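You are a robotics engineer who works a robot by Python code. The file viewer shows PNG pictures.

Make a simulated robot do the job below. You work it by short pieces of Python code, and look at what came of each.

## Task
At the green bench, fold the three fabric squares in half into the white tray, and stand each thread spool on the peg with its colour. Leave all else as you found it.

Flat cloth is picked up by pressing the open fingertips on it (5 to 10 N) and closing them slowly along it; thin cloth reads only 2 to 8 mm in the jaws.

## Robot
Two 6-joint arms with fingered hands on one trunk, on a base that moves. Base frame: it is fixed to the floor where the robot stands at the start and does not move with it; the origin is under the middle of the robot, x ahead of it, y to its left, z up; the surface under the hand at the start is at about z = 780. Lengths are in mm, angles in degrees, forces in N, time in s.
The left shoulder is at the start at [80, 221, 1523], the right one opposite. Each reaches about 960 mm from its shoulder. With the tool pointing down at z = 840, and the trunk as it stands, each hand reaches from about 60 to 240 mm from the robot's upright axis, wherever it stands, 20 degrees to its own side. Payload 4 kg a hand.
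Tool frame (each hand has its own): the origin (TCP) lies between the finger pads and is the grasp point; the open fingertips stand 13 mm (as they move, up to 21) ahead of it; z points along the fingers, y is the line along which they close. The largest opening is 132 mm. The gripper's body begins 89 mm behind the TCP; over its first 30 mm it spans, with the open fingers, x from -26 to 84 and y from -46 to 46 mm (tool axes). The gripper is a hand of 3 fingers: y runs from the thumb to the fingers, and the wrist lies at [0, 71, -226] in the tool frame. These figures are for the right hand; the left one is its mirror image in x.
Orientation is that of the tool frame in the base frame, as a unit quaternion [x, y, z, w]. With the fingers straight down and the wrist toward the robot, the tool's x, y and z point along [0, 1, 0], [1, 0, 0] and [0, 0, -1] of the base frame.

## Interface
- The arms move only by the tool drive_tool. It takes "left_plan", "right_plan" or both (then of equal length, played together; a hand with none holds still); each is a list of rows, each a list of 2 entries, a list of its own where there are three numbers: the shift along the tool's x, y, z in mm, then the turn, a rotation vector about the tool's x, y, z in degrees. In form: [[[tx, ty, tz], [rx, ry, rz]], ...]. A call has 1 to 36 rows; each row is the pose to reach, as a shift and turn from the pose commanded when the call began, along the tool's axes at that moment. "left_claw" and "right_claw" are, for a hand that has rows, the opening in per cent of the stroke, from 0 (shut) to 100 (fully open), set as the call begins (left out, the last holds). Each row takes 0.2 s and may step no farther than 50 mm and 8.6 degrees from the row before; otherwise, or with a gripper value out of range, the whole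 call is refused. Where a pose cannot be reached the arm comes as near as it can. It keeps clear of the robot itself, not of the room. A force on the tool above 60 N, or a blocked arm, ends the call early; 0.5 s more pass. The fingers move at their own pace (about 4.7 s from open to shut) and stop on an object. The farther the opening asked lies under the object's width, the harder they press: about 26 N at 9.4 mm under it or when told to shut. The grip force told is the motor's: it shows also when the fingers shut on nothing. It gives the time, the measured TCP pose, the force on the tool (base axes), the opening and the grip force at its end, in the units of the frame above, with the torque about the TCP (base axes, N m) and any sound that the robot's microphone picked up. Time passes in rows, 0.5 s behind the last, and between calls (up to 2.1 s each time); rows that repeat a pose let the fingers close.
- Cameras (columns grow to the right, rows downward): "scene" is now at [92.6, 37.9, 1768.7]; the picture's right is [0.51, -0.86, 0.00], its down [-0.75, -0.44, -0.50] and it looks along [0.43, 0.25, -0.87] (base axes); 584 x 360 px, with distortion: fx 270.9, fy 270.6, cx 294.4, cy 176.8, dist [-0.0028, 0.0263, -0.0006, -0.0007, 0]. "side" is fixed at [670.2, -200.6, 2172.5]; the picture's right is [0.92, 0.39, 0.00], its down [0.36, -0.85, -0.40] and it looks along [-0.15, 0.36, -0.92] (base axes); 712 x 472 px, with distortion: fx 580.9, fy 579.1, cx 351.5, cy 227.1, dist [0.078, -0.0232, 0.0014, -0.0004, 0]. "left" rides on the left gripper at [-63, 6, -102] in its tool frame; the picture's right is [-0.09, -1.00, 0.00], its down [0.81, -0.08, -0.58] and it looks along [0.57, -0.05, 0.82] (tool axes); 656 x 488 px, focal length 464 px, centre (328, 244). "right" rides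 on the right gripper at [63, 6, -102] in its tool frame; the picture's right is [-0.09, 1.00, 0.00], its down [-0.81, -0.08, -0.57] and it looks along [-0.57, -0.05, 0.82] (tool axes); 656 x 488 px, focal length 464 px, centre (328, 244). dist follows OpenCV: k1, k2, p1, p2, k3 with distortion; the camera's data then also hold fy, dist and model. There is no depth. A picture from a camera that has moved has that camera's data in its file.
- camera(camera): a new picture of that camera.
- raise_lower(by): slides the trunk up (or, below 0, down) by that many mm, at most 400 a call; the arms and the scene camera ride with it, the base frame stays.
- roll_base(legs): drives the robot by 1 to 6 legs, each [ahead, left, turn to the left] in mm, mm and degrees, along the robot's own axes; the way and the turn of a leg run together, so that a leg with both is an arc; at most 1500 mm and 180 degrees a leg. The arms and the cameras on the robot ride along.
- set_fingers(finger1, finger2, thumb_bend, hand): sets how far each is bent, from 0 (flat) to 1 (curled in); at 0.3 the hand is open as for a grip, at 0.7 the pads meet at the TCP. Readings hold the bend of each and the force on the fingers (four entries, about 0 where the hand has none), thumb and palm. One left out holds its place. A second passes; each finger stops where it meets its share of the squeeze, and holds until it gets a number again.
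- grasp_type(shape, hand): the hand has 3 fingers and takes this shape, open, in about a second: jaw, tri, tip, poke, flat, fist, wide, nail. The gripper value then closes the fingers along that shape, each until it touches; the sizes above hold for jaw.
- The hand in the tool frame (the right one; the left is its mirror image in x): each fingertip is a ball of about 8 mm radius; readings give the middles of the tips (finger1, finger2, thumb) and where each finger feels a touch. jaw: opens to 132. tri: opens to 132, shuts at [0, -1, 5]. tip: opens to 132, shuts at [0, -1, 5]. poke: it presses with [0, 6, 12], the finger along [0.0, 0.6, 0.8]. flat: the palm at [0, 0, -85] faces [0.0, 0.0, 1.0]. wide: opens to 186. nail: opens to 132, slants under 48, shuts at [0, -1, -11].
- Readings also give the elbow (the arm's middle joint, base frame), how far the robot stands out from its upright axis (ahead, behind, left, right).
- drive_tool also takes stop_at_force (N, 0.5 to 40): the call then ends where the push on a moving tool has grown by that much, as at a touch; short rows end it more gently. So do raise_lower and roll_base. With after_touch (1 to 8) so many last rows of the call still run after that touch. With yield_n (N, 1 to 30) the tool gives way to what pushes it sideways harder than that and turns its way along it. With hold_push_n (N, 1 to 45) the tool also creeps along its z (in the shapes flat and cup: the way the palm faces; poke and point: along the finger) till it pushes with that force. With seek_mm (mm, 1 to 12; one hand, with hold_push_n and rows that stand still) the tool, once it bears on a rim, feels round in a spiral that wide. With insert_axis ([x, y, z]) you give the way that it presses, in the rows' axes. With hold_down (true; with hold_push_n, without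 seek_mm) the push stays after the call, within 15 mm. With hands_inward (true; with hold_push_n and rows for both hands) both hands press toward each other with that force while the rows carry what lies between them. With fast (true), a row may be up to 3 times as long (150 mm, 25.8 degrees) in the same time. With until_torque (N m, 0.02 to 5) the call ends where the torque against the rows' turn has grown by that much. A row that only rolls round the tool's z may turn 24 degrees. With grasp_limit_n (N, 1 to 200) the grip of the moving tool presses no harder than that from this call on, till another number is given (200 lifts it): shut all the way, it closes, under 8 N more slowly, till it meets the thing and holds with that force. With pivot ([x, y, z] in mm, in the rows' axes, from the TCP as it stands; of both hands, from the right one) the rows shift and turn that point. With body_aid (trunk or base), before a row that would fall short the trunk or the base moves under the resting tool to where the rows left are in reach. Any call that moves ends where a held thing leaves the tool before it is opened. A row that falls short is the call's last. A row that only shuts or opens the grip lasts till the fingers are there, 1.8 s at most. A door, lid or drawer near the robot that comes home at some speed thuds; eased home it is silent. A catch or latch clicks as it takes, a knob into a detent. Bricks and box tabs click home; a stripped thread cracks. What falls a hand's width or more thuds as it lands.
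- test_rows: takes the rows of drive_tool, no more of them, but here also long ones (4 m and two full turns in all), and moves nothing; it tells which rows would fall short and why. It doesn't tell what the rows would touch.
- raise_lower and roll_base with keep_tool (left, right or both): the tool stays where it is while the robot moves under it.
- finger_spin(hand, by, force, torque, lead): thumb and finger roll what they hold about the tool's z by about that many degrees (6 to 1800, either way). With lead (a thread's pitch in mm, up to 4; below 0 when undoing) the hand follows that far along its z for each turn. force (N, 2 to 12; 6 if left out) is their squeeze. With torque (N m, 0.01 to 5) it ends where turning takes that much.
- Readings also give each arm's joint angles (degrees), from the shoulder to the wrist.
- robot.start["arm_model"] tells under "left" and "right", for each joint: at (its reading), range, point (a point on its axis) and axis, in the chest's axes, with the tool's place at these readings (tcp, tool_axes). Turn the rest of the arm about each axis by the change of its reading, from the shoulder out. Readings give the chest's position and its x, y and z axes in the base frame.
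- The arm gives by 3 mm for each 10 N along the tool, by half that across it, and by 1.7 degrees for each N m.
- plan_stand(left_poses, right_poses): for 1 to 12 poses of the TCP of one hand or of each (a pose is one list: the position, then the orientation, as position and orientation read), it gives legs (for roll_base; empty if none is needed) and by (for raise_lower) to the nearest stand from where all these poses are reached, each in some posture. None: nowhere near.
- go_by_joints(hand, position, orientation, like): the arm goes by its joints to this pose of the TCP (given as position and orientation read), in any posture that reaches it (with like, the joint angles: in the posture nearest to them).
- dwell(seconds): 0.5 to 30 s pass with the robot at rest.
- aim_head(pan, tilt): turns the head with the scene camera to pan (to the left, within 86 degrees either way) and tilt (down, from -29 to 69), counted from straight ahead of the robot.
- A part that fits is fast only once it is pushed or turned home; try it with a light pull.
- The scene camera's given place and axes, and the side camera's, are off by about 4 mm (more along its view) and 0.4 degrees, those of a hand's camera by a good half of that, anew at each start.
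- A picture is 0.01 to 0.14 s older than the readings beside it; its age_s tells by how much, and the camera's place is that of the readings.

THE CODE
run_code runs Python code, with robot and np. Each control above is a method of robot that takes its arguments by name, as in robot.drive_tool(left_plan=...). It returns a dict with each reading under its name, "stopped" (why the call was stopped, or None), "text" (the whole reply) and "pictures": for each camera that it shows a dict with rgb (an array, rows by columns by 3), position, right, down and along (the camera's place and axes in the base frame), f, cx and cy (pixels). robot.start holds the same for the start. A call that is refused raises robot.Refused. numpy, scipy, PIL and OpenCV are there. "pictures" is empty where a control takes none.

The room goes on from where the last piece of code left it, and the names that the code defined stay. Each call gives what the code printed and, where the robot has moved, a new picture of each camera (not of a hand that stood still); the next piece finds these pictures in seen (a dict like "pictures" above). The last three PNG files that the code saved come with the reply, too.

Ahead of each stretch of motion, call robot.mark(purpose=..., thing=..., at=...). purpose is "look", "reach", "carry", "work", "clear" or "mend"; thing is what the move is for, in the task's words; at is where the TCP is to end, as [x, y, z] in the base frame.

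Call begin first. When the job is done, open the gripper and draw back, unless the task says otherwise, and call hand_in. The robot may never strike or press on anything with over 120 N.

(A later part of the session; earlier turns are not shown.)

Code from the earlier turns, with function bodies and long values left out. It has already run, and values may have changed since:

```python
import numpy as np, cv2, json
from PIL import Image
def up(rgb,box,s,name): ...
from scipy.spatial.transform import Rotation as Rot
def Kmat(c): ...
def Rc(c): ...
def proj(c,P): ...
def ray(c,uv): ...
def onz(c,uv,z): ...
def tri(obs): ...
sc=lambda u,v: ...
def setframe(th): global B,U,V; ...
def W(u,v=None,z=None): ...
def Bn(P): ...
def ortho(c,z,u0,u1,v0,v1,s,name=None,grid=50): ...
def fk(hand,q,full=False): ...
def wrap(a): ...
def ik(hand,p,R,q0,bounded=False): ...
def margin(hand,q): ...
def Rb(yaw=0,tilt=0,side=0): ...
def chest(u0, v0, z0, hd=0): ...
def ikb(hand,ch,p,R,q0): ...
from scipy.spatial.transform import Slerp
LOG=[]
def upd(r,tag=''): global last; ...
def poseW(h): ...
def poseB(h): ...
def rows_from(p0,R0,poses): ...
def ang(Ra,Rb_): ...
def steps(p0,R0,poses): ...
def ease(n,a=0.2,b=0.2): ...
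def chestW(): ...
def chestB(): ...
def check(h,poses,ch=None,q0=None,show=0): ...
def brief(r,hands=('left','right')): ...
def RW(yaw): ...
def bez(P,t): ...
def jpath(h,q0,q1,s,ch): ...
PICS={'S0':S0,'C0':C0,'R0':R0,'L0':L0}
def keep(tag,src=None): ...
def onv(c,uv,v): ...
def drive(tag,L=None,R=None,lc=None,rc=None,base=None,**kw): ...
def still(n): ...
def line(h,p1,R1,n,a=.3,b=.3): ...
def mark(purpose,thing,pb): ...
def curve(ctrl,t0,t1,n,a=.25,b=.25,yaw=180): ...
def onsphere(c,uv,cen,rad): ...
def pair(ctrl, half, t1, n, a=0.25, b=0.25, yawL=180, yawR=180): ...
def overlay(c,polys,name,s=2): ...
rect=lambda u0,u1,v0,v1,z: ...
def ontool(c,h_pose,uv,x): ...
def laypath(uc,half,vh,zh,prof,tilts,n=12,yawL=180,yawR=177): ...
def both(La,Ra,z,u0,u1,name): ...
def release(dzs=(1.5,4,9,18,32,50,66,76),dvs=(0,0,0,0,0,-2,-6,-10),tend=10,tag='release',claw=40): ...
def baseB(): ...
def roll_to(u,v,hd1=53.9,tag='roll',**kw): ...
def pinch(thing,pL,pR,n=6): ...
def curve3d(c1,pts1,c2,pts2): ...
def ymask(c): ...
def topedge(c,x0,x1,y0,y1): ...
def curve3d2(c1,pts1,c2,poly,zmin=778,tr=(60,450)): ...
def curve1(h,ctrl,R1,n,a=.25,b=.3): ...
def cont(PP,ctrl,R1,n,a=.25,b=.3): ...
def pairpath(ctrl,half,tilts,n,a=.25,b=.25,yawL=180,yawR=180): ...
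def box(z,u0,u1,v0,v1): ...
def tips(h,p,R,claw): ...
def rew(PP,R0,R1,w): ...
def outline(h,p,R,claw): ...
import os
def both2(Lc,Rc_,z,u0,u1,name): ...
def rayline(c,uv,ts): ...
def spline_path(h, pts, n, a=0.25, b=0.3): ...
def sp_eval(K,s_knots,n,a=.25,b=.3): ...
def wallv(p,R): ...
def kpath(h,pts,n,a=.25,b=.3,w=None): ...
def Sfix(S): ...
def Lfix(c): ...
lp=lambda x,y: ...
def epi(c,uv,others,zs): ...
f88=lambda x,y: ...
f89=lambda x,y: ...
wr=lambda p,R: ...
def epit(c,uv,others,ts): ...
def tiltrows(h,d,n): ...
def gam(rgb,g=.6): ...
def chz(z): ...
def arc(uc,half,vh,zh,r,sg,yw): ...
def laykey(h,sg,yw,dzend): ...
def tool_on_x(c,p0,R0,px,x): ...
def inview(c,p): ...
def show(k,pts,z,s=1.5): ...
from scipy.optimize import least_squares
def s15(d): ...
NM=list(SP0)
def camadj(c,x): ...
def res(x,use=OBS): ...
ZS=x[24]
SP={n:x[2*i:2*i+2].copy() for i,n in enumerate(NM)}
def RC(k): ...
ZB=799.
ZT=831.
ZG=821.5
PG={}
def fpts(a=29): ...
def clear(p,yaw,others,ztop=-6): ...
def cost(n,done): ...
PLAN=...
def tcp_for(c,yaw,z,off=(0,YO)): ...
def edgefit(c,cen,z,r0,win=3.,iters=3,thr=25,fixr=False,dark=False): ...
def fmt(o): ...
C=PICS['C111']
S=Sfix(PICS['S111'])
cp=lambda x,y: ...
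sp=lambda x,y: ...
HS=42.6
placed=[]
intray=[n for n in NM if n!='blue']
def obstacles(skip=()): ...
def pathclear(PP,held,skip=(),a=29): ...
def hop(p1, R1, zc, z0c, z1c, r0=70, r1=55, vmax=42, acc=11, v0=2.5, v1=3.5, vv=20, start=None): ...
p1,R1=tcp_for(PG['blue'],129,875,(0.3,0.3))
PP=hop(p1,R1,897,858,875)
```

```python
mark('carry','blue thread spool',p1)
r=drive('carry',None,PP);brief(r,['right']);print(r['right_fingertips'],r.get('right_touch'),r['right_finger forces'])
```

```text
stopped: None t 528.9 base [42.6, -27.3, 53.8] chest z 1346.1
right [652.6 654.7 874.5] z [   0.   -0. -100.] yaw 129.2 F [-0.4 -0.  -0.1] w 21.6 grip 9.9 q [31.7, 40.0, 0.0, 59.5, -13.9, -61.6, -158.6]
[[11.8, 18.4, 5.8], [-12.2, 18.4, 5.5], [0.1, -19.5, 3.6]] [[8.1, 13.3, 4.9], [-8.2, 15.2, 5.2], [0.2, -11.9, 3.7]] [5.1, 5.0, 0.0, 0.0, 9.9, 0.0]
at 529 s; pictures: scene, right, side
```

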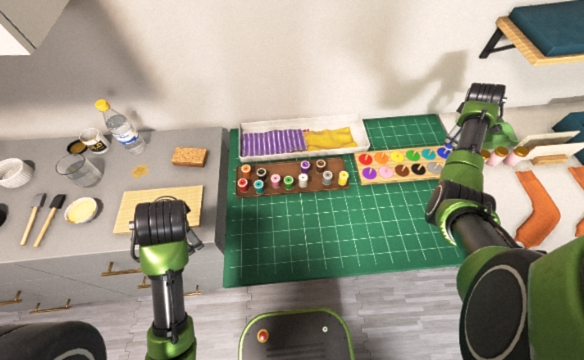

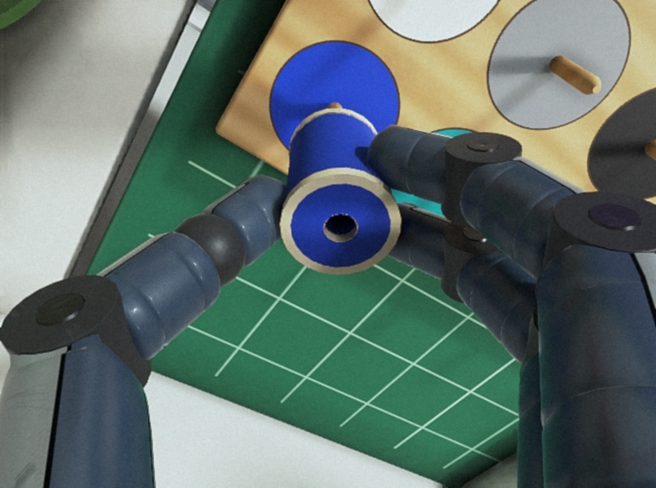

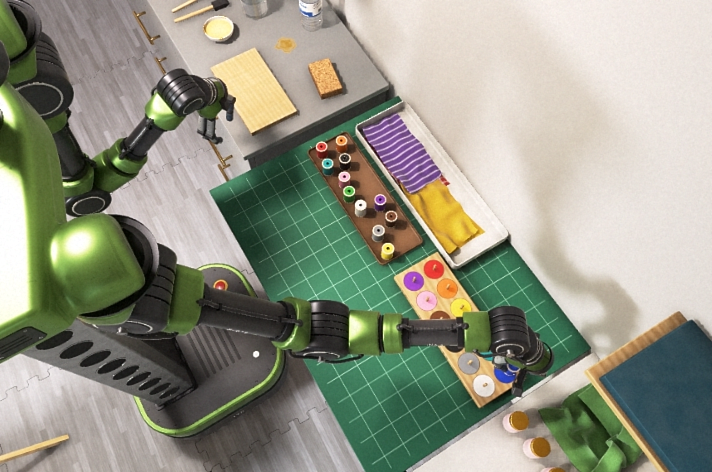

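```python
keep('112');c=RC('R112')
for z in(797,799,801):
    print(z,[(n,fmt(edgefit(c,PG[n],z,25,4,dark=False,thr=15))) for n in('blue','white','grey','black')])
p,R=poseB('right');zb=p[2]-37.1;zt=zb+HS
print('top',fmt(edgefit(c,p[:2],zt+.6,12.3,2.5)));print('bot',fmt(edgefit(c,p[:2],zb,15.15,2,fixr=True,thr=15)))
ims=[]
for z,cen,rr in((zb,p[:2],15.15),(799,PG['blue'],25)):
    ortho(c,z,620,690,620,690,11,'/tmp/t.png',grid=10);im=gam(np.array(Image.open('/tmp/t.png')),.7)
    cv2.circle(im,(int((cen[0]-620)*11),int((690-cen[1])*11)),int(rr*11),(255,0,0),1);ims.append(im)
os.remove('/tmp/t.png');Image.fromarray(np.hstack(ims)).save('/tmp/a.png')
print(Bn(c['position']))
```

```text
797 [('blue', ([652.58, 653.23], np.float64(25.79), 62, 0.07)), ('white', ([652.57, 592.21], np.float64(25.22), 29, 0.02)), ('grey', ([593.64, 592.41], np.float64(25.86), 52, 0.04)), ('black', ([534.84, 592.52], np.float64(25.7), 31, 0.06))]
799 [('blue', ([652.98, 652.67], np.float64(25.51), 62, 0.07)), ('white', ([652.98, 592.35], np.float64(24.92), 29, 0.03)), ('grey', ([594.7, 592.53], np.float64(25.58), 53, 0.04)), ('black', ([536.54, 592.61], np.float64(25.42), 31, 0.04))]
801 [('blue', ([653.43, 652.08], np.float64(25.19), 64, 0.1)), ('white', ([653.38, 592.45], np.float64(24.65), 29, 0.02)), ('grey', ([595.77, 592.64], np.float64(25.28), 53, 0.04)), ('black', ([538.28, 592.72], np.float64(25.12), 31, 0.05))]
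top ([651.41, 653.68], np.float64(12.35), 90, 0.09)
bot ([652.49, 653.41], 15.15, 37, 0.43)
[689.2 602.7 977.5]
at 529 s; pictures: a.png
```

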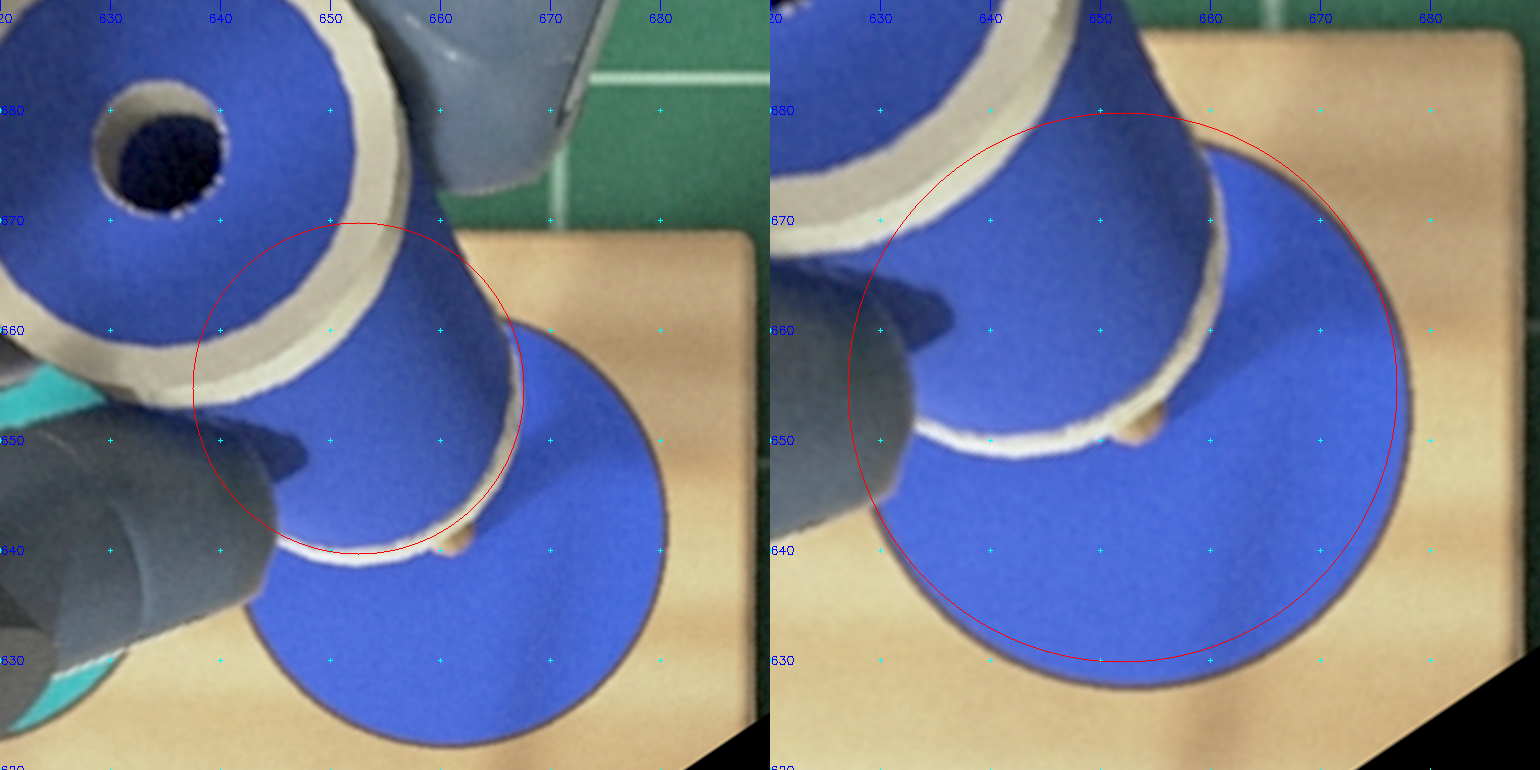

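```python
ZB=799.3
def insert(n,d,zg,force=5):
    p,R=poseB('right');zend=ZB+(zg-785)-.3
    H=p[2]-zend;fr=[.07,.17,.29,.43,.58,.72,.85,.95,1]
    PP=[(p+[d[0]*min(1,(i+1)/1.5),d[1]*min(1,(i+1)/1.5),-H*f],R) for i,f in enumerate(fr)]
    mark('carry',n+' thread spool',PP[-1][0])
    r=drive('insert',None,PP,stop_at_force=force);brief(r,['right']);print('zend',zend,r['right_finger forces'],r.get('right_touch'));return r
r=insert('blue',(0.65,-1.05),822.1)
```

```text
stopped: None t 531.1 base [42.6, -27.3, 53.8] chest z 1346.2
right [653.2 654.2 837.4] z [   0.   -0. -100.] yaw 129.2 F [ 0.4 -0.3  2.4] w 21.6 grip 9.7 q [31.8, 40.0, 0.0, 53.3, -14.8, -55.5, -156.9]
zend 836.1 [5.3, 5.2, 0.0, 0.0, 10.7, 0.1] [[8.2, 13.1, 5.0], [-8.3, 15.2, 5.5], [-0.3, -11.9, 3.6]]
at 531 s; pictures: scene, right, side
```

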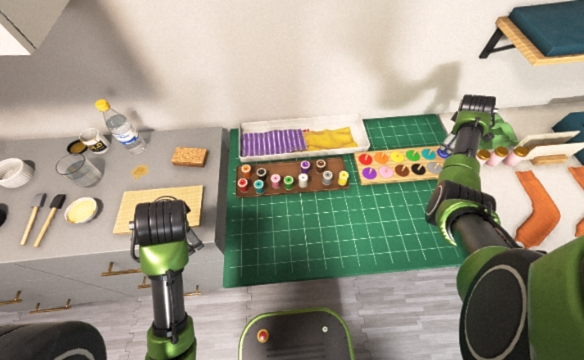

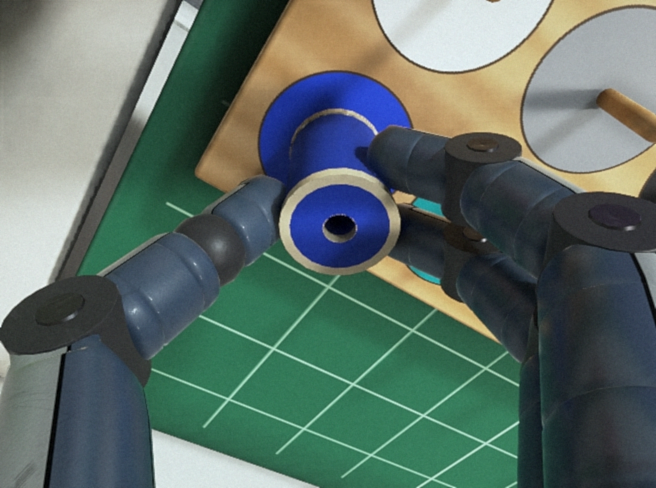

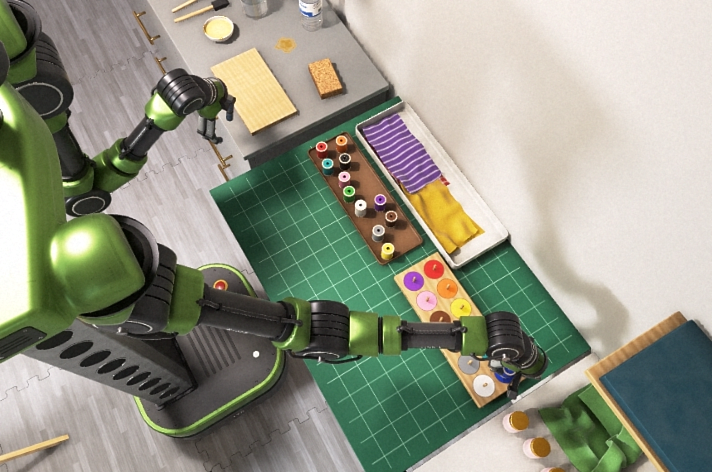

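```python
keep('113')
for n in NM:
    if n not in('blue','grey','yellow'): SP[n]=SP[n]+[0.3,-1.0]
SP['grey']=np.array([212.9,584.6]);SP['yellow']=np.array([265.5,580.3])
for i,n in enumerate('red orange yellow green teal blue'.split()): PG[n]=np.array([653.05-58.15*(5-i),652.55+.12*(5-i)])
for i,n in enumerate('purple pink brown black grey white'.split()): PG[n]=np.array([653.05-58.15*(5-i),592.35+.12*(5-i)])
YAW={n:(a,b) for n,a,b in PLAN};ZGR={}
def letgo(n):
    mark('clear',n+' thread spool',poseB('right')[0])
    r=upd(robot.drive_tool(right_plan=still(1),right_claw=30),'open');placed.append(n)
    print('open',r['stopped'],r['right_gripper_width'],Bn(r['right_force']),r['clock']);assert r['right_gripper_width']>34
def reach(n):
    p1,R1=tcp_for(SP[n],YAW[n][0],ZG,(0,1.6))
    PP=hop(p1,R1,888,862,852,r0=60,r1=70,vmax=46,acc=13,v1=3)
    cl=pathclear(PP,False);ck=check('right',PP)[:2];print(n,len(PP),cl,ck)
    assert cl[0]>2.5 and ck[0]>3 and ck[1]<.5 and len(PP)<=36
    mark('reach',n+' thread spool',p1)
    r=drive('reach',None,PP);brief(r,['right']);print('err',np.round(poseB('right')[0]-p1,1))
    assert not r['stopped'] and np.linalg.norm(r['right_force'])<3
    return r
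def grip(n):
    r=upd(robot.drive_tool(right_plan=still(1),right_claw=0,grasp_limit_n=10),'grip');brief(r,['right']);print(r['right_fingertips'],r.get('right_touch'),r['right_finger forces'])
    ZGR[n]=poseB('right')[0][2]
    assert 18<r['right_gripper_width']<26 and min(r['right_finger forces'][:2])>1.5
    intray.remove(n);return r
letgo('blue');r=reach('red')
c=RC(r['pictures']['right']);print(SP['red'],fmt(edgefit(c,SP['red'],ZS+.3,12.3,3)))
```

```text
open None 39.9 [-0.2 -0.   0.3] 532.2
red 24 (5.9, (-10, 618), [-71.0, 584.0, 822.0]) (np.float64(14.1), np.float64(0.0))
stopped: None t 538.1 base [42.6, -27.3, 53.8] chest z 1346.1
right [-71.6 586.9 823.7] z [  -0.   -0. -100.] yaw 134.6 F [ 0.  -0.2  0. ] w 40.2 grip 0.0 q [-41.2, 36.4, 0.0, 57.2, -39.6, -90.5, -94.9]
err [-0.2  2.8  2.2]
Traceback (most recent call last):
  File "code289", line 27, in <module>
    c=RC(r['pictures']['right']);print(SP['red'],fmt(edgefit(c,SP['red'],ZS+.3,12.3,3)))
         ~~~~~~~~~~~~~^^^^^^^^^
KeyError: 'right'
at 538 s; pictures: scene, right, side
```

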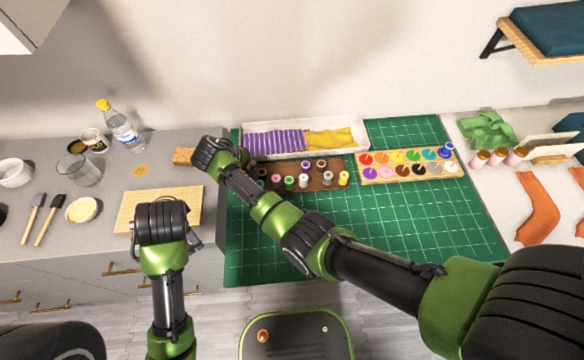

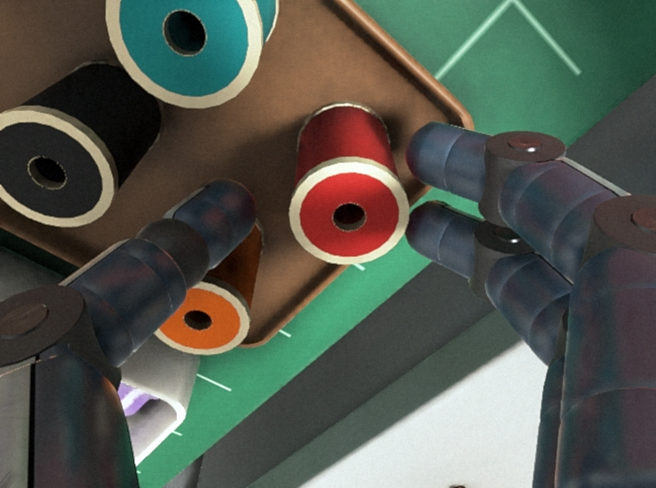

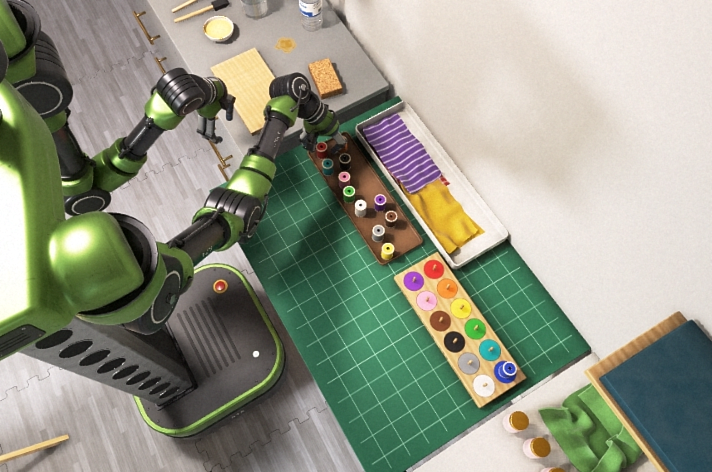

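```python
keep('114');c=RC('R114')
for n in('red','teal','black','orange'): print(n,SP[n],fmt(edgefit(c,SP[n],ZS+.3,12.3,3)))
def mpose(r):
    return B.T@np.array(r['right_position'],float),B.T@Rot.from_quat(r['right_orientation']).as_matrix()
for t,r in LOG[-9:]:
    p,R=mpose(r);print(t,np.round(p,1),np.round(np.degrees(Rot.from_matrix(R@Rb(130).T).as_rotvec()),2))
```

```text
red [-72.5 583. ] ([-72.77, 582.86], np.float64(12.36), 90, 0.05)
teal [-19.9 571.3] ([-19.2, 573.37], np.float64(12.87), 24, 0.14)
black [ -9.9 618.4] ([-10.03, 618.4], np.float64(12.38), 66, 0.05)
orange [-61.3 638. ] ([-63.71, 637.82], np.float64(13.03), 27, 0.12)
pull [130.6 731.4 825.7] [18.  -8.1 47.4]
release [130.8 720.5 901.8] [ 9.5 -4.  46.7]
hover [261.  643.3 867. ] [-0.  -0.1 10.1]
down [260.2 642.1 821.9] [-0.  -0.1 10.1]
grip [260.2 642.2 822.1] [-0.  -0.1 10.1]
carry [652.6 654.7 874.5] [-0.1 -0.1 -0.8]
insert [653.2 654.2 837.4] [-0.  -0.1 -0.8]
open [652.7 653.9 835.7] [-0.1 -0.1 -0.8]
reach [-71.6 586.9 823.7] [-0.2  0.3  4.6]
at 538 s; pictures: none, as the robot has not moved
```

```python
M={t+str(i):mpose(r) for i,(t,r) in enumerate(LOG[-7:])};ks_=list(M);print(ks_)
tg=[tcp_for(np.array([259.7,641.4]),140,ZG),M[ks_[1]],tcp_for(np.array([652.05,654.8]),129,875,(.3,.3)),(np.r_[M[ks_[3]][0][:2]+[.65,-1.05],836.1],M[ks_[3]][1]),M[ks_[4]],tcp_for(SP['red'],135,ZG,(0,1.6))]
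CH=[]
for i,T in enumerate(tg):
    row=rows_from(*M[ks_[i]],[T])[0];CH.append((np.array(row[0]),np.array(row[1]),*M[ks_[i+1]],0. if ks_[i+1].startswith('insert') else 1.))
def cmd_est(verbose=False):
    def chain(x):
        p=CH[-1][2]+x[:3];R=Rot.from_rotvec(np.radians(x[3:])).as_matrix()@CH[-1][3];o=[];pe,Re=p.copy(),R.copy()
        for t,rv,pm,Rm,w in CH[::-1][:40]:
            o+=list(w*(pm-p)/.6)+list(w*np.degrees(Rot.from_matrix(Rm@R.T).as_rotvec())/.25)
            R=R@Rot.from_rotvec(np.radians(rv)).as_matrix().T;p=p-R@t
        return np.array(o),pe,Re
    f=least_squares(lambda x:chain(x)[0],np.zeros(6));o,pe,Re=chain(f.x)
    if verbose: print(np.round(f.x,2));print(np.round(o.reshape(-1,6)*[.6,.6,.6,.25,.25,.25],2))
    return pe,Re
cmd_est(True)
def drv(tag,PP,rc=None,w=1.,**kw):
    pe,Re=cmd_est();rows=rows_from(pe,Re,PP);sp,sa=steps(pe,Re,PP);assert sp<=49.5 and sa<=8.5,(sp,sa)
    a=dict(right_plan=rows)
    if rc is not None: a['right_claw']=rc
    r=upd(robot.drive_tool(**a,**kw),tag)
    if r['stopped']: CH.clear();CH.append((np.zeros(3),np.zeros(3),*mpose(r),1.))
    else: CH.append((np.array(rows[-1][0]),np.array(rows[-1][1]),*mpose(r),w))
    return r
for n in('teal','orange','black','red'): print(n,SP[n],fmt(edgefit(c,SP[n],ZS+.3,4.1,2)))
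Image.fromarray(show(c,SP,ZS+.3,2)).save('/tmp/a.png')
```

```text
['hover0', 'down1', 'grip2', 'carry3', 'insert4', 'open5', 'reach6']
[-0.  -0.1 -0.   0.2 -0.1  0.2]
[[ 0.   0.1  0.  -0.2  0.1 -0.2]
 [-0.1  0.1 -0.3 -0.  -0.1  0.2]
 [ 0.   0.   0.   0.  -0.   0. ]
 [ 0.3 -0.2  0.1 -0.  -0.1  0.2]
 [-0.1  0.1  0.2  0.1 -0.1  0. ]
 [-0.1 -0.   0.   0.1 -0.1  0. ]]
teal [-19.9 571.3] ([-19.82, 571.12], np.float64(3.95), 79, 0.04)
orange [-61.3 638. ] ([-61.61, 637.94], np.float64(3.94), 89, 0.07)
black [ -9.9 618.4] ([-10.04, 618.32], np.float64(3.89), 68, 0.08)
red [-72.5 583. ] ([-72.75, 582.87], np.float64(3.92), 89, 0.06)
at 538 s; pictures: a.png
```

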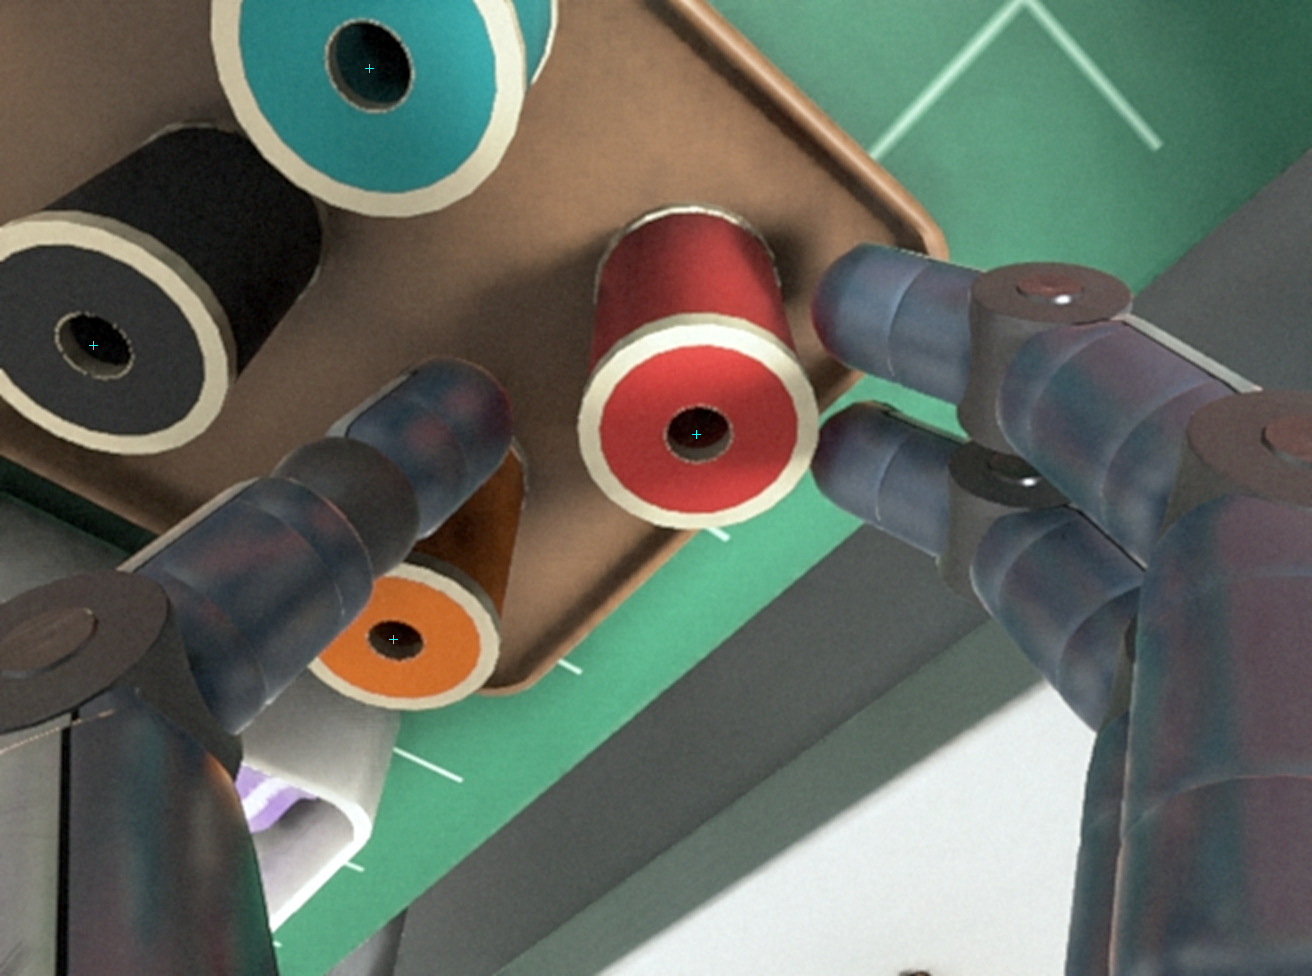

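```python
SP['red']=np.array([-72.75,582.87]);SP['orange']=np.array([-61.6,637.9]);SP['teal']=np.array([-19.8,571.1]);SP['black']=np.array([-10.0,618.3])
def grip(n,fix=False):
    pe,Re=cmd_est();PP=[(pe,Re)]
    if fix: PP=[tcp_for(SP[n],YAW[n][0],ZG,(0,1.6))]*2
    r=drv('grip',PP,0,grasp_limit_n=10) if fix else upd(robot.drive_tool(right_plan=still(1),right_claw=0,grasp_limit_n=10),'grip')
    brief(r,['right']);print(r['right_fingertips'],r.get('right_touch'),r['right_finger forces'])
    ZGR[n]=poseB('right')[0][2]
    assert not r['stopped'] and 18<r['right_gripper_width']<26 and min(r['right_finger forces'][:2])>1.5
    intray.remove(n);return r
def reach(n):
    p1,R1=tcp_for(SP[n],YAW[n][0],ZG,(0,1.6))
    PP=hop(p1,R1,888,862,852,r0=60,r1=70,vmax=46,acc=13,v1=3)
    cl=pathclear(PP,False);ck=check('right',PP)[:2];print(n,len(PP),cl,ck)
    assert cl[0]>2.5 and ck[0]>3 and ck[1]<.5 and len(PP)<=36
    mark('reach',n+' thread spool',p1)
    r=drv('reach',PP);brief(r,['right']);print('err',np.round(poseB('right')[0]-p1,1))
    assert not r['stopped'] and np.linalg.norm(r['right_force'])<3
    return r
BOFF=(0.6,0.9)
def carry(n):
    p1,R1=tcp_for(PG[n],YAW[n][1],ZGR[n]-785+ZT+7,BOFF)
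    for z0c,zc,r1 in((858,897,55),(864,899,50),(870,901,40),(874,905,35)):
        PP=hop(p1,R1,zc,z0c,p1[2],r1=r1);cl=pathclear(PP,True)
        if cl[0]>6: break
    ck=check('right',PP)[:2];print(n,len(PP),zc,cl,ck)
    assert cl[0]>5 and ck[0]>3 and ck[1]<.5
    mark('carry',n+' thread spool',p1)
    r=drv('carry',PP);brief(r,['right']);print('err',np.round(poseB('right')[0]-p1,1),r.get('right_touch'))
    assert not r['stopped'] and 18<r['right_gripper_width']<26
    return r
def aim(n,c=None):
    c=c or robot.camera(camera='right')['pictures']['right'];PICS['Raim_'+n]=c;c=RC(c)
    p,R=poseB('right');zb=p[2]-(ZGR[n]-785);offs=[]
    for m in NM:
        if np.linalg.norm(PG[m]-PG[n])<130:
            o=edgefit(c,PG[m],799.5,25.2,3,thr=10)
            if o and o[2]>=28 and abs(o[1]-25.2)<.6 and np.linalg.norm(o[0]-PG[m])<3: offs.append((m,o[0]-PG[m],o[2],o[1]))
    print('discs',[(m,np.round(d,2).tolist(),k,round(r_,2)) for m,d,k,r_ in offs])
    w=np.array([k**2*(3 if m==n else 1) for m,d,k,r_ in offs],float);peg=PG[n]+(np.array([d for m,d,k,r_ in offs])*w[:,None]).sum(0)/w.sum()
    top=edgefit(c,p[:2]+(R@[0,1.5,0])[:2],zb+HS+.6,3.95,2,thr=10);top2=edgefit(c,p[:2]+(R@[0,1.5,0])[:2],zb+HS+.6,12.35,2,thr=10)
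    bot=edgefit(c,p[:2]+(R@[*BOFF,0])[:2],zb,15.15,1.5,fixr=True,thr=10)
    tl=lambda o:None if o is None else np.round((R.T@np.r_[o[0]-p[:2],0])[:2],2).tolist()
    print('hole',tl(top),fmt(top),'label',tl(top2),fmt(top2));print('bot',tl(bot),fmt(bot),'peg',np.round(peg,2),tl((peg,)))
    b=p[:2]+(R@[*BOFF,0])[:2];ims=[]
    for z,cen,rr in((zb,b,15.15),(799.5,peg,25.2)):
        u0,v0=round(PG[n][0])-35,round(PG[n][1])-35
        im=gam(ortho(c,z,u0,u0+70,v0,v0+70,8,None,grid=0),.7).copy()
        cv2.circle(im,(int((cen[0]-u0)*8),int((v0+70-cen[1])*8)),int(rr*8),(255,0,0) if n not in('red','pink','orange','brown') else (0,255,255),1);ims.append(im)
    Image.fromarray(np.hstack(ims)).save('/tmp/aim.png')
    return peg,b,top,top2,bot
grip('red',True);carry('red');A=aim('red')
```

```text
stopped: None t 539.1 base [42.6, -27.3, 53.8] chest z 1346.1
right [-71.6 583.8 821.9] z [  -0.   -1. -100.] yaw 135.1 F [-0.2 -0.1  0.2] w 21.6 grip 1.0 q [-41.4, 35.9, 0.0, 57.8, -39.6, -90.4, -95.3]
[[11.7, 20.0, 5.2], [-12.7, 20.3, 6.5], [0.6, -19.5, 4.6]] [[5.6, 14.2, 5.2], [-8.4, 14.2, 5.9], [0.5, -13.5, 5.0]] [0.5, 1.3, 0.0, 0.1, 1.7, 0.0]
Traceback (most recent call last):
  File "code292", line 51, in <module>
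    grip('red',True);carry('red');A=aim('red')
    ~~~~^^^^^^^^^^^^
  File "code292", line 8, in grip
    assert not r['stopped'] and 18<r['right_gripper_width']<26 and min(r['right_finger forces'][:2])>1.5
           ^^^^^^^^^^^^^^^^^^^^^^^^^^^^^^^^^^^^^^^^^^^^^^^^^^^^^^^^^^^^^^^^^^^^^^^^^^^^^^^^^^^^^^^^^^^^^
AssertionError
at 539 s; pictures: scene, right, side
```

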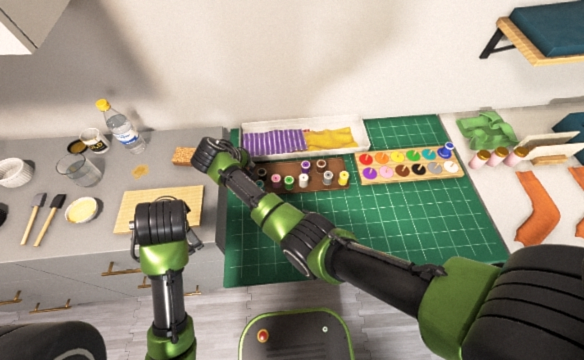

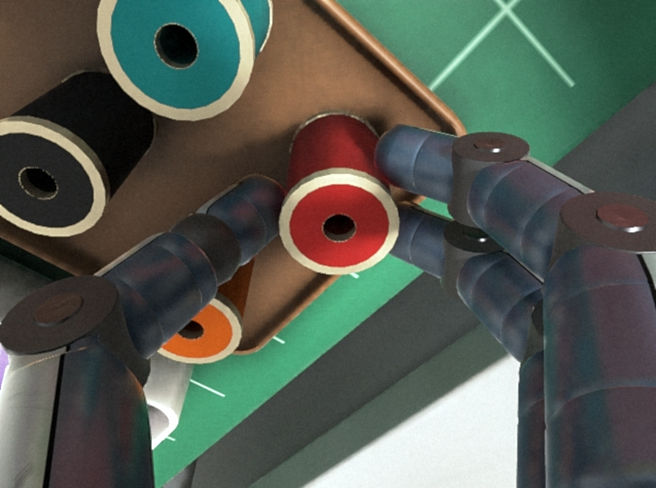

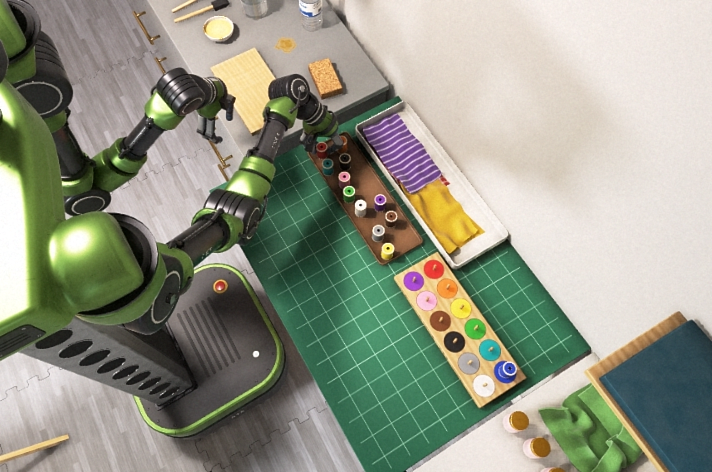

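```python
intray.remove('red');r=carry('red');print(r['right_finger forces']);A=aim('red')
```

```text
red 19 897 (6.9, (362, 653), [363.0, 654.0, 875.0]) (np.float64(15.9), np.float64(0.0))
stopped: None t 544.0 base [42.6, -27.3, 53.8] chest z 1346.1
right [363.6 654.1 874.8] z [   0.    0. -100.] yaw 129.9 F [-0.1  0.1 -0.2] w 21.9 grip 9.9 q [3.9, 24.0, 0.0, 86.3, -28.0, -81.0, -136.8]
err [ 1.  -0.1 -0.1] [[8.1, 13.7, 5.0], [-8.9, 15.1, 5.3], [0.8, -12.1, 4.4]]
[4.2, 5.6, 0.0, 0.0, 9.7, 0.1]
discs [('orange', [0.67, 0.45], 49, np.float64(25.47)), ('red', [0.87, 0.44], 63, np.float64(25.49)), ('purple', [0.81, 0.46], 33, np.float64(25.5))]
hole [-0.9, 2.08] ([361.43, 653.49], np.float64(3.82), 84, 0.1) label [-0.62, 1.91] ([361.74, 653.39], np.float64(12.26), 61, 0.14)
bot [1.12, 0.3] ([364.1, 653.08], 15.15, 42, 0.25) peg [363.1 653.6] [0.12, 0.7]
at 544 s; pictures: scene, right, side, aim.png
```

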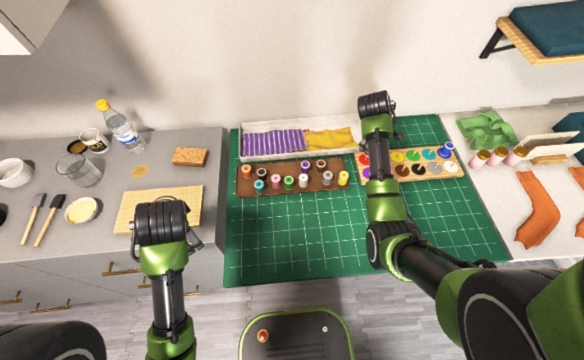

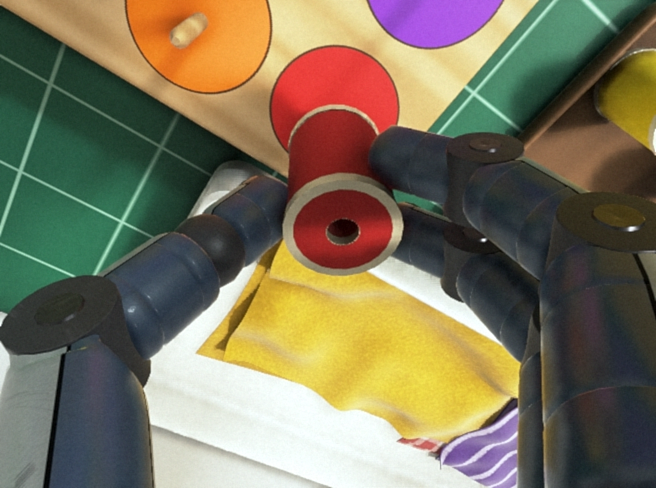

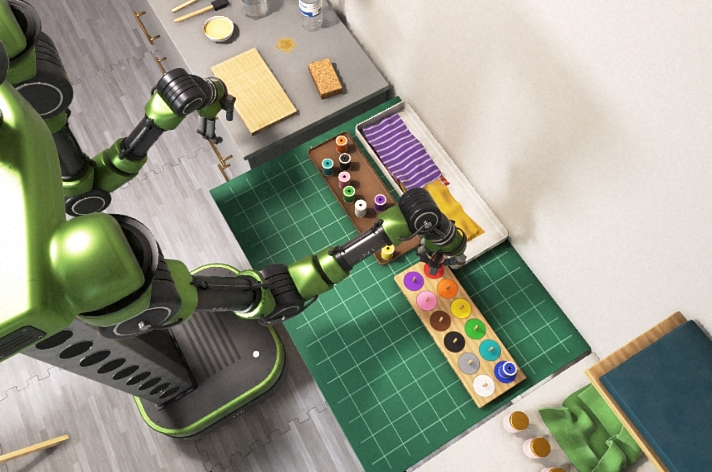

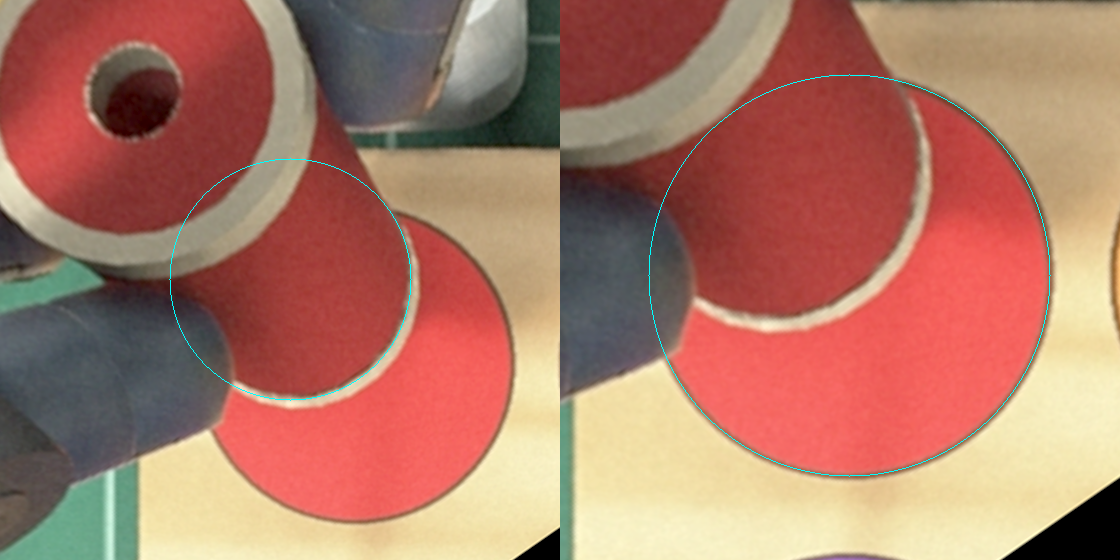

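```python
def insert(n,peg,bot,top,force=5):
    p,R=poseB('right');pe,Re=cmd_est();hb=ZGR[n]-785
    b=np.r_[bot,p[2]-hb];t=np.r_[top,p[2]-hb+HS];ax=(t-b)/np.linalg.norm(t-b)
    rv=np.cross(ax,[0,0,1.]);ang=np.degrees(np.linalg.norm(rv));rv*=(0 if ang<2 else .7)
    H=b[2]-(ZB+.1);fr=[.06,.15,.28,.43,.58,.73,.86,.95,1];PP=[]
    for i,f in enumerate(fr):
        k=min(1,(i+1)/2);Q=Rot.from_rotvec(rv*min(1,(i+1)/3)).as_matrix()
        b2=b+np.r_[(peg-bot)*k,-H*f];PP.append((b2+Q@(p-b)+(pe-p),Q@Re))
    print('tilt',round(ang,1),'shift',np.round(peg-bot,2))
    mark('carry',n+' thread spool',PP[-1][0])
    r=drv('insert',PP,w=.3,stop_at_force=force);brief(r,['right']);print('zend',round(ZB+hb,1),r['right_finger forces'],r.get('right_touch'));return r
r=insert('red',A[0],np.array([364.25,652.95]),A[2][0])
```

```text
tilt 3.8 shift [-1.1  0.6]
stopped: None t 546.3 base [42.6, -27.3, 53.8] chest z 1346.1
right [363.6 654.  837. ] z [  -5.    1. -100.] yaw 129.9 F [-0.2  0.3  0.6] w 21.9 grip 9.9 q [5.1, 22.7, 0.0, 82.1, -25.5, -75.8, -134.5]
zend 836.2 [4.2, 5.6, 0.0, 0.0, 9.7, 0.0] [[8.0, 14.1, 4.9], [-9.6, 14.1, 4.4], [1.2, -12.4, 4.3]]
at 546 s; pictures: scene, right, side
```

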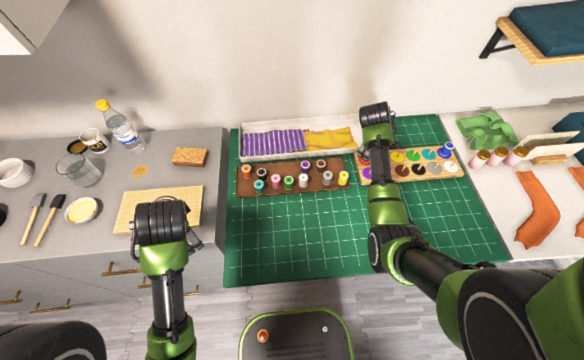

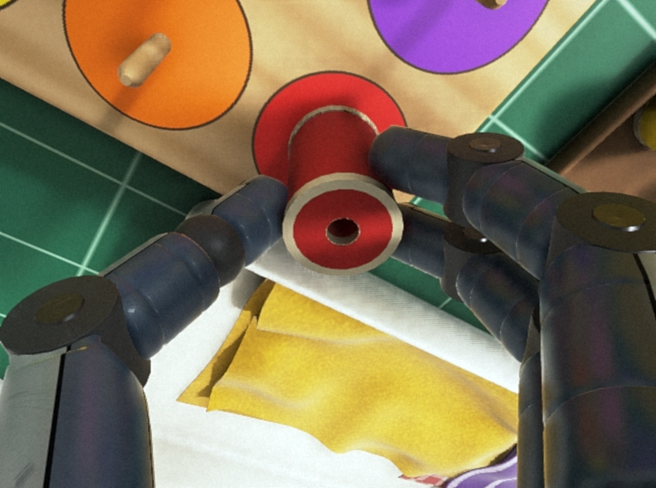

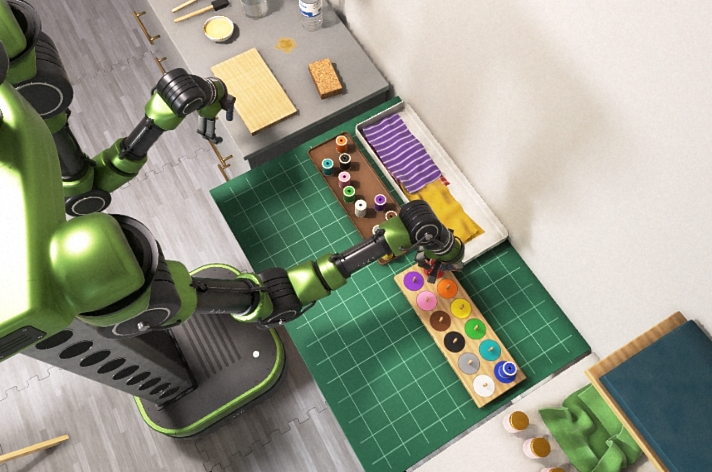

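```python
keep('115')
for i,n in enumerate('red orange yellow green teal blue'.split()): PG[n]=np.array([363.1+58.0*i,653.6-.21*i])
for i,n in enumerate('purple pink brown black grey white'.split()): PG[n]=np.array([363.1+58.0*i,593.4-.21*i])
def fetch(n):
    reach(n)
    c=robot.camera(camera='right')['pictures']['right'];PICS['Rpick_'+n]=c;c=RC(c)
    o=edgefit(c,SP[n],ZS+.3,3.95,3,thr=10);print('seen',SP[n],fmt(o))
    assert o and o[2]>50 and np.linalg.norm(o[0]-SP[n])<2.5
    grip(n);carry(n);return aim(n)
letgo('red');A=fetch('orange')
```

```text
open None 39.6 [-0.1  0.2  0.4] 547.5
orange 18 (5.8, (363, 654), [363.0, 654.0, 846.0]) (np.float64(25.8), np.float64(0.0))
stopped: None t 552.1 base [42.6, -27.3, 53.8] chest z 1346.1
right [-61.3 639.2 821.7] z [   0.   -0. -100.] yaw 145.1 F [-0.1  0.2 -0.4] w 39.9 grip 0.1 q [-37.3, 41.7, 0.0, 47.5, -38.8, -78.2, -103.4]
err [-0.6  0.   0.2]
seen [-61.6 637.9] ([-61.6, 638.18], np.float64(4.0), 90, 0.04)
stopped: None t 553.6 base [42.6, -27.3, 53.8] chest z 1346.1
right [-61.  639.  821.7] z [   0.   -0. -100.] yaw 145.1 F [-0.5  0.3  0.2] w 20.7 grip 7.2 q [-37.2, 41.7, 0.0, 47.5, -38.8, -78.2, -103.5]
[[12.0, 18.4, 4.7], [-12.1, 20.1, 5.9], [-0.2, -18.0, 3.8]] [[6.3, 14.3, 5.1], [-8.5, 14.8, 5.5], [-0.3, -12.1, 4.2]] [2.7, 3.8, 0.1, 0.0, 6.7, 0.0]
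orange 20 897 (6.7, (421, 653), [421.0, 654.0, 875.0]) (np.float64(17.9), np.float64(0.0))
stopped: None t 558.5 base [42.6, -27.3, 53.8] chest z 1346.1
right [422.5 654.4 874.9] z [   0.    0. -100.] yaw 141.9 F [-0.7 -0.4 -0.4] w 20.7 grip 7.4 q [11.7, 23.9, 0.0, 86.4, -17.2, -73.9, -154.2]
err [ 1.3 -0.1  0.2] [[7.1, 13.3, 5.6], [-7.7, 14.2, 4.7], [0.2, -12.2, 3.9]]
discs [('orange', [0.05, 0.28], 60, np.float64(25.49)), ('pink', [0.02, 0.4], 43, np.float64(24.68)), ('purple', [0.05, 0.26], 68, np.float64(25.44)), ('yellow', [0.18, 0.35], 41, np.float64(24.7))]
hole [-0.03, 1.49] ([421.52, 653.21], np.float64(4.0), 90, 0.06) label [-0.02, 1.48] ([421.54, 653.21], np.float64(12.46), 90, 0.05)
bot [-1.04, 1.19] ([420.92, 654.07], 15.15, 38, 0.15) peg [421.2 653.7] [-0.62, 1.34]
at 559 s; pictures: scene, right, side, aim.png
```

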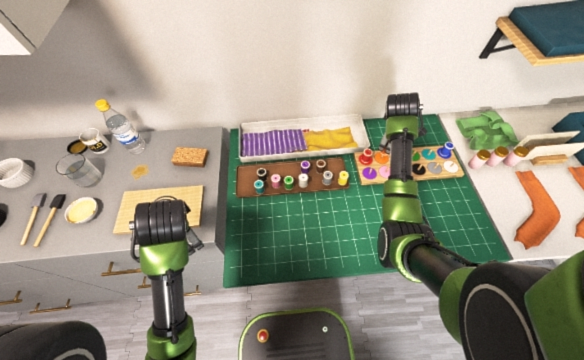

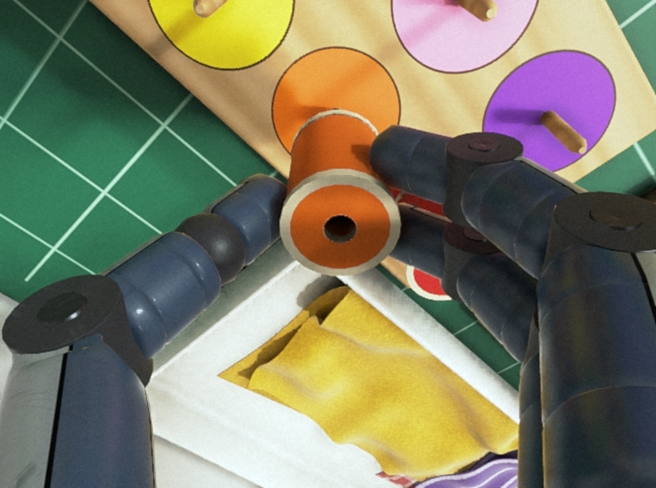

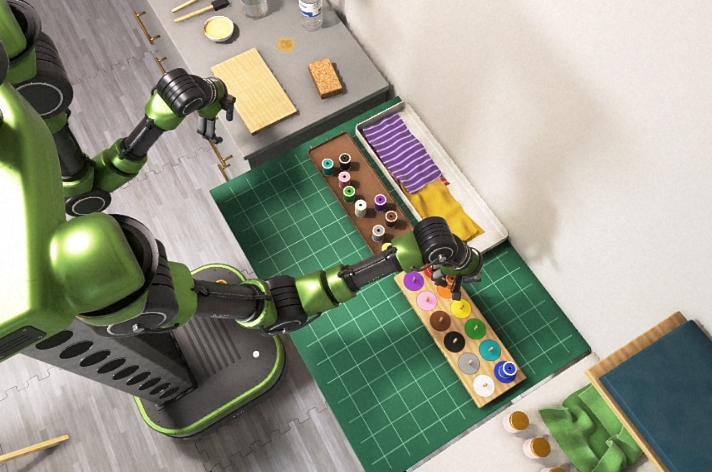

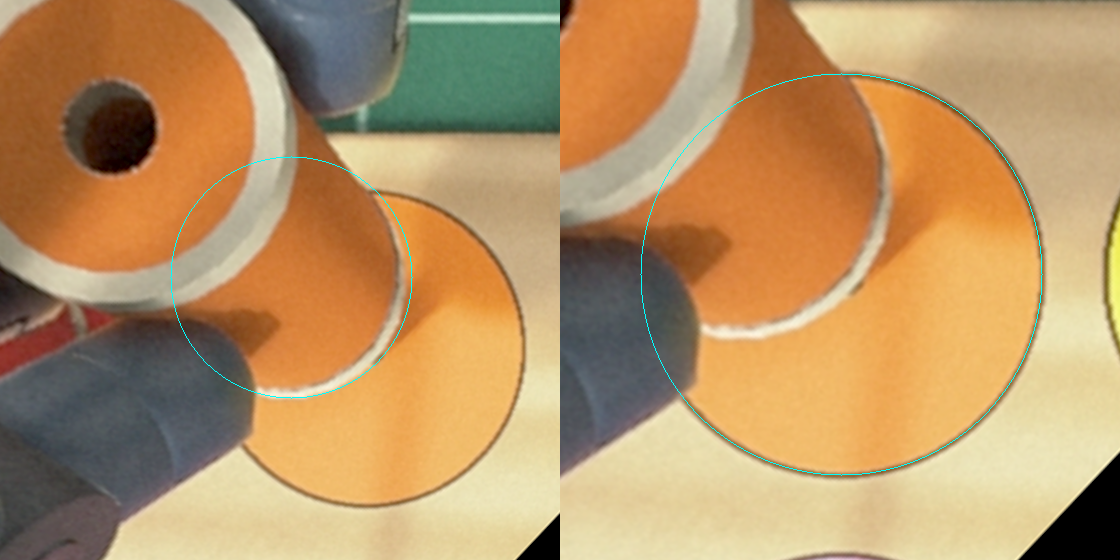

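```python
def seated(n,r):
    p=poseB('right')[0];ok=abs(p[2]-(ZB+ZGR[n]-785))<2.2 and abs(r['right_force'][2])<7
    print('seated',ok);return ok
r=insert('orange',A[0],np.array([421.6,653.4]),A[2][0])
assert seated('orange',r)
PICS['Rset_orange']=robot.camera(camera='right')['pictures']['right']
BOFF=(0.2,1.0)
letgo('orange');A=fetch('pink')
Image.fromarray(np.hstack([PICS['Rset_orange']['rgb'],PICS['Rpick_pink']['rgb']])).save('/tmp/b.png')
```

```text
tilt 0.3 shift [-0.4  0.3]
stopped: None t 560.9 base [42.6, -27.3, 53.8] chest z 1346.2
right [420.8 654.3 836.8] z [   0.    0. -100.] yaw 141.9 F [-0.1  0.2  1.4] w 20.7 grip 8.0 q [11.5, 22.7, 0.0, 81.8, -18.0, -68.3, -152.2]
zend 836.0 [3.0, 4.3, 0.0, 0.1, 7.7, 0.1] [[7.4, 13.8, 4.9], [-7.4, 13.2, 5.2], [-0.2, -11.8, 3.9]]
seated True
open None 38.4 [-0.3 -0.5  0.2] 562.0
pink 17 (5.9, (421, 653), [421.0, 654.0, 838.0]) (np.float64(18.6), np.float64(0.0))
stopped: None t 566.4 base [42.6, -27.3, 53.8] chest z 1346.1
right [ 36.8 590.7 821. ] z [  -0.   -0. -100.] yaw 158.1 F [-0.4 -0.7  0.1] w 38.7 grip 0.1 q [-31.0, 20.5, 0.0, 82.4, -31.5, -77.9, -127.4]
err [-0.6  0.2 -0.5]
seen [ 36.8 589. ] ([36.84, 589.42], np.float64(4.03), 90, 0.05)
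stopped: None t 567.9 base [42.6, -27.3, 53.8] chest z 1346.1
right [ 37.1 590.5 821.2] z [  -0.   -0. -100.] yaw 158.1 F [-0.4 -0.5  0.1] w 20.4 grip 6.4 q [-30.9, 20.5, 0.0, 82.5, -31.5, -78.0, -127.4]
[[11.7, 19.0, 5.0], [-12.7, 21.0, 5.9], [-0.2, -18.6, 4.2]] [[8.3, 13.5, 5.5], [-7.8, 15.0, 4.9], [-0.3, -11.3, 3.4]] [3.3, 4.0, 0.0, 0.0, 7.4, 0.0]
pink 17 897 (6.2, (421, 593), [422.0, 594.0, 874.0]) (np.float64(24.9), np.float64(0.0))
stopped: None t 571.8 base [42.6, -27.3, 53.8] chest z 1346.1
right [422.1 594.4 874.3] z [   0.   -0. -100.] yaw 132.3 F [-0.5 -0.1 -0.3] w 19.8 grip 8.7 q [11.7, 16.1, 0.0, 97.9, -22.6, -80.4, -147.1]
err [0.4 0.4 0.1] [[7.6, 14.0, 5.5], [-8.5, 15.4, 5.1], [0.0, -12.4, 4.0]]
discs [('orange', [0.8, -0.24], 39, np.float64(25.01)), ('red', [0.44, -0.12], 44, np.float64(25.46)), ('brown', [0.16, 0.36], 50, np.float64(25.42)), ('yellow', [0.27, 0.16], 85, np.float64(24.61))]
hole [-0.08, 1.89] ([420.65, 593.23], np.float64(3.99), 80, 0.05) label [-0.07, 1.85] ([420.69, 593.25], np.float64(12.4), 90, 0.08)
bot [-0.8, 0.82] ([420.96, 594.48], 15.15, 40, 0.11) peg [421.4 593.3] [0.39, 1.26]
at 572 s; pictures: scene, right, side, aim.png, b.png
```

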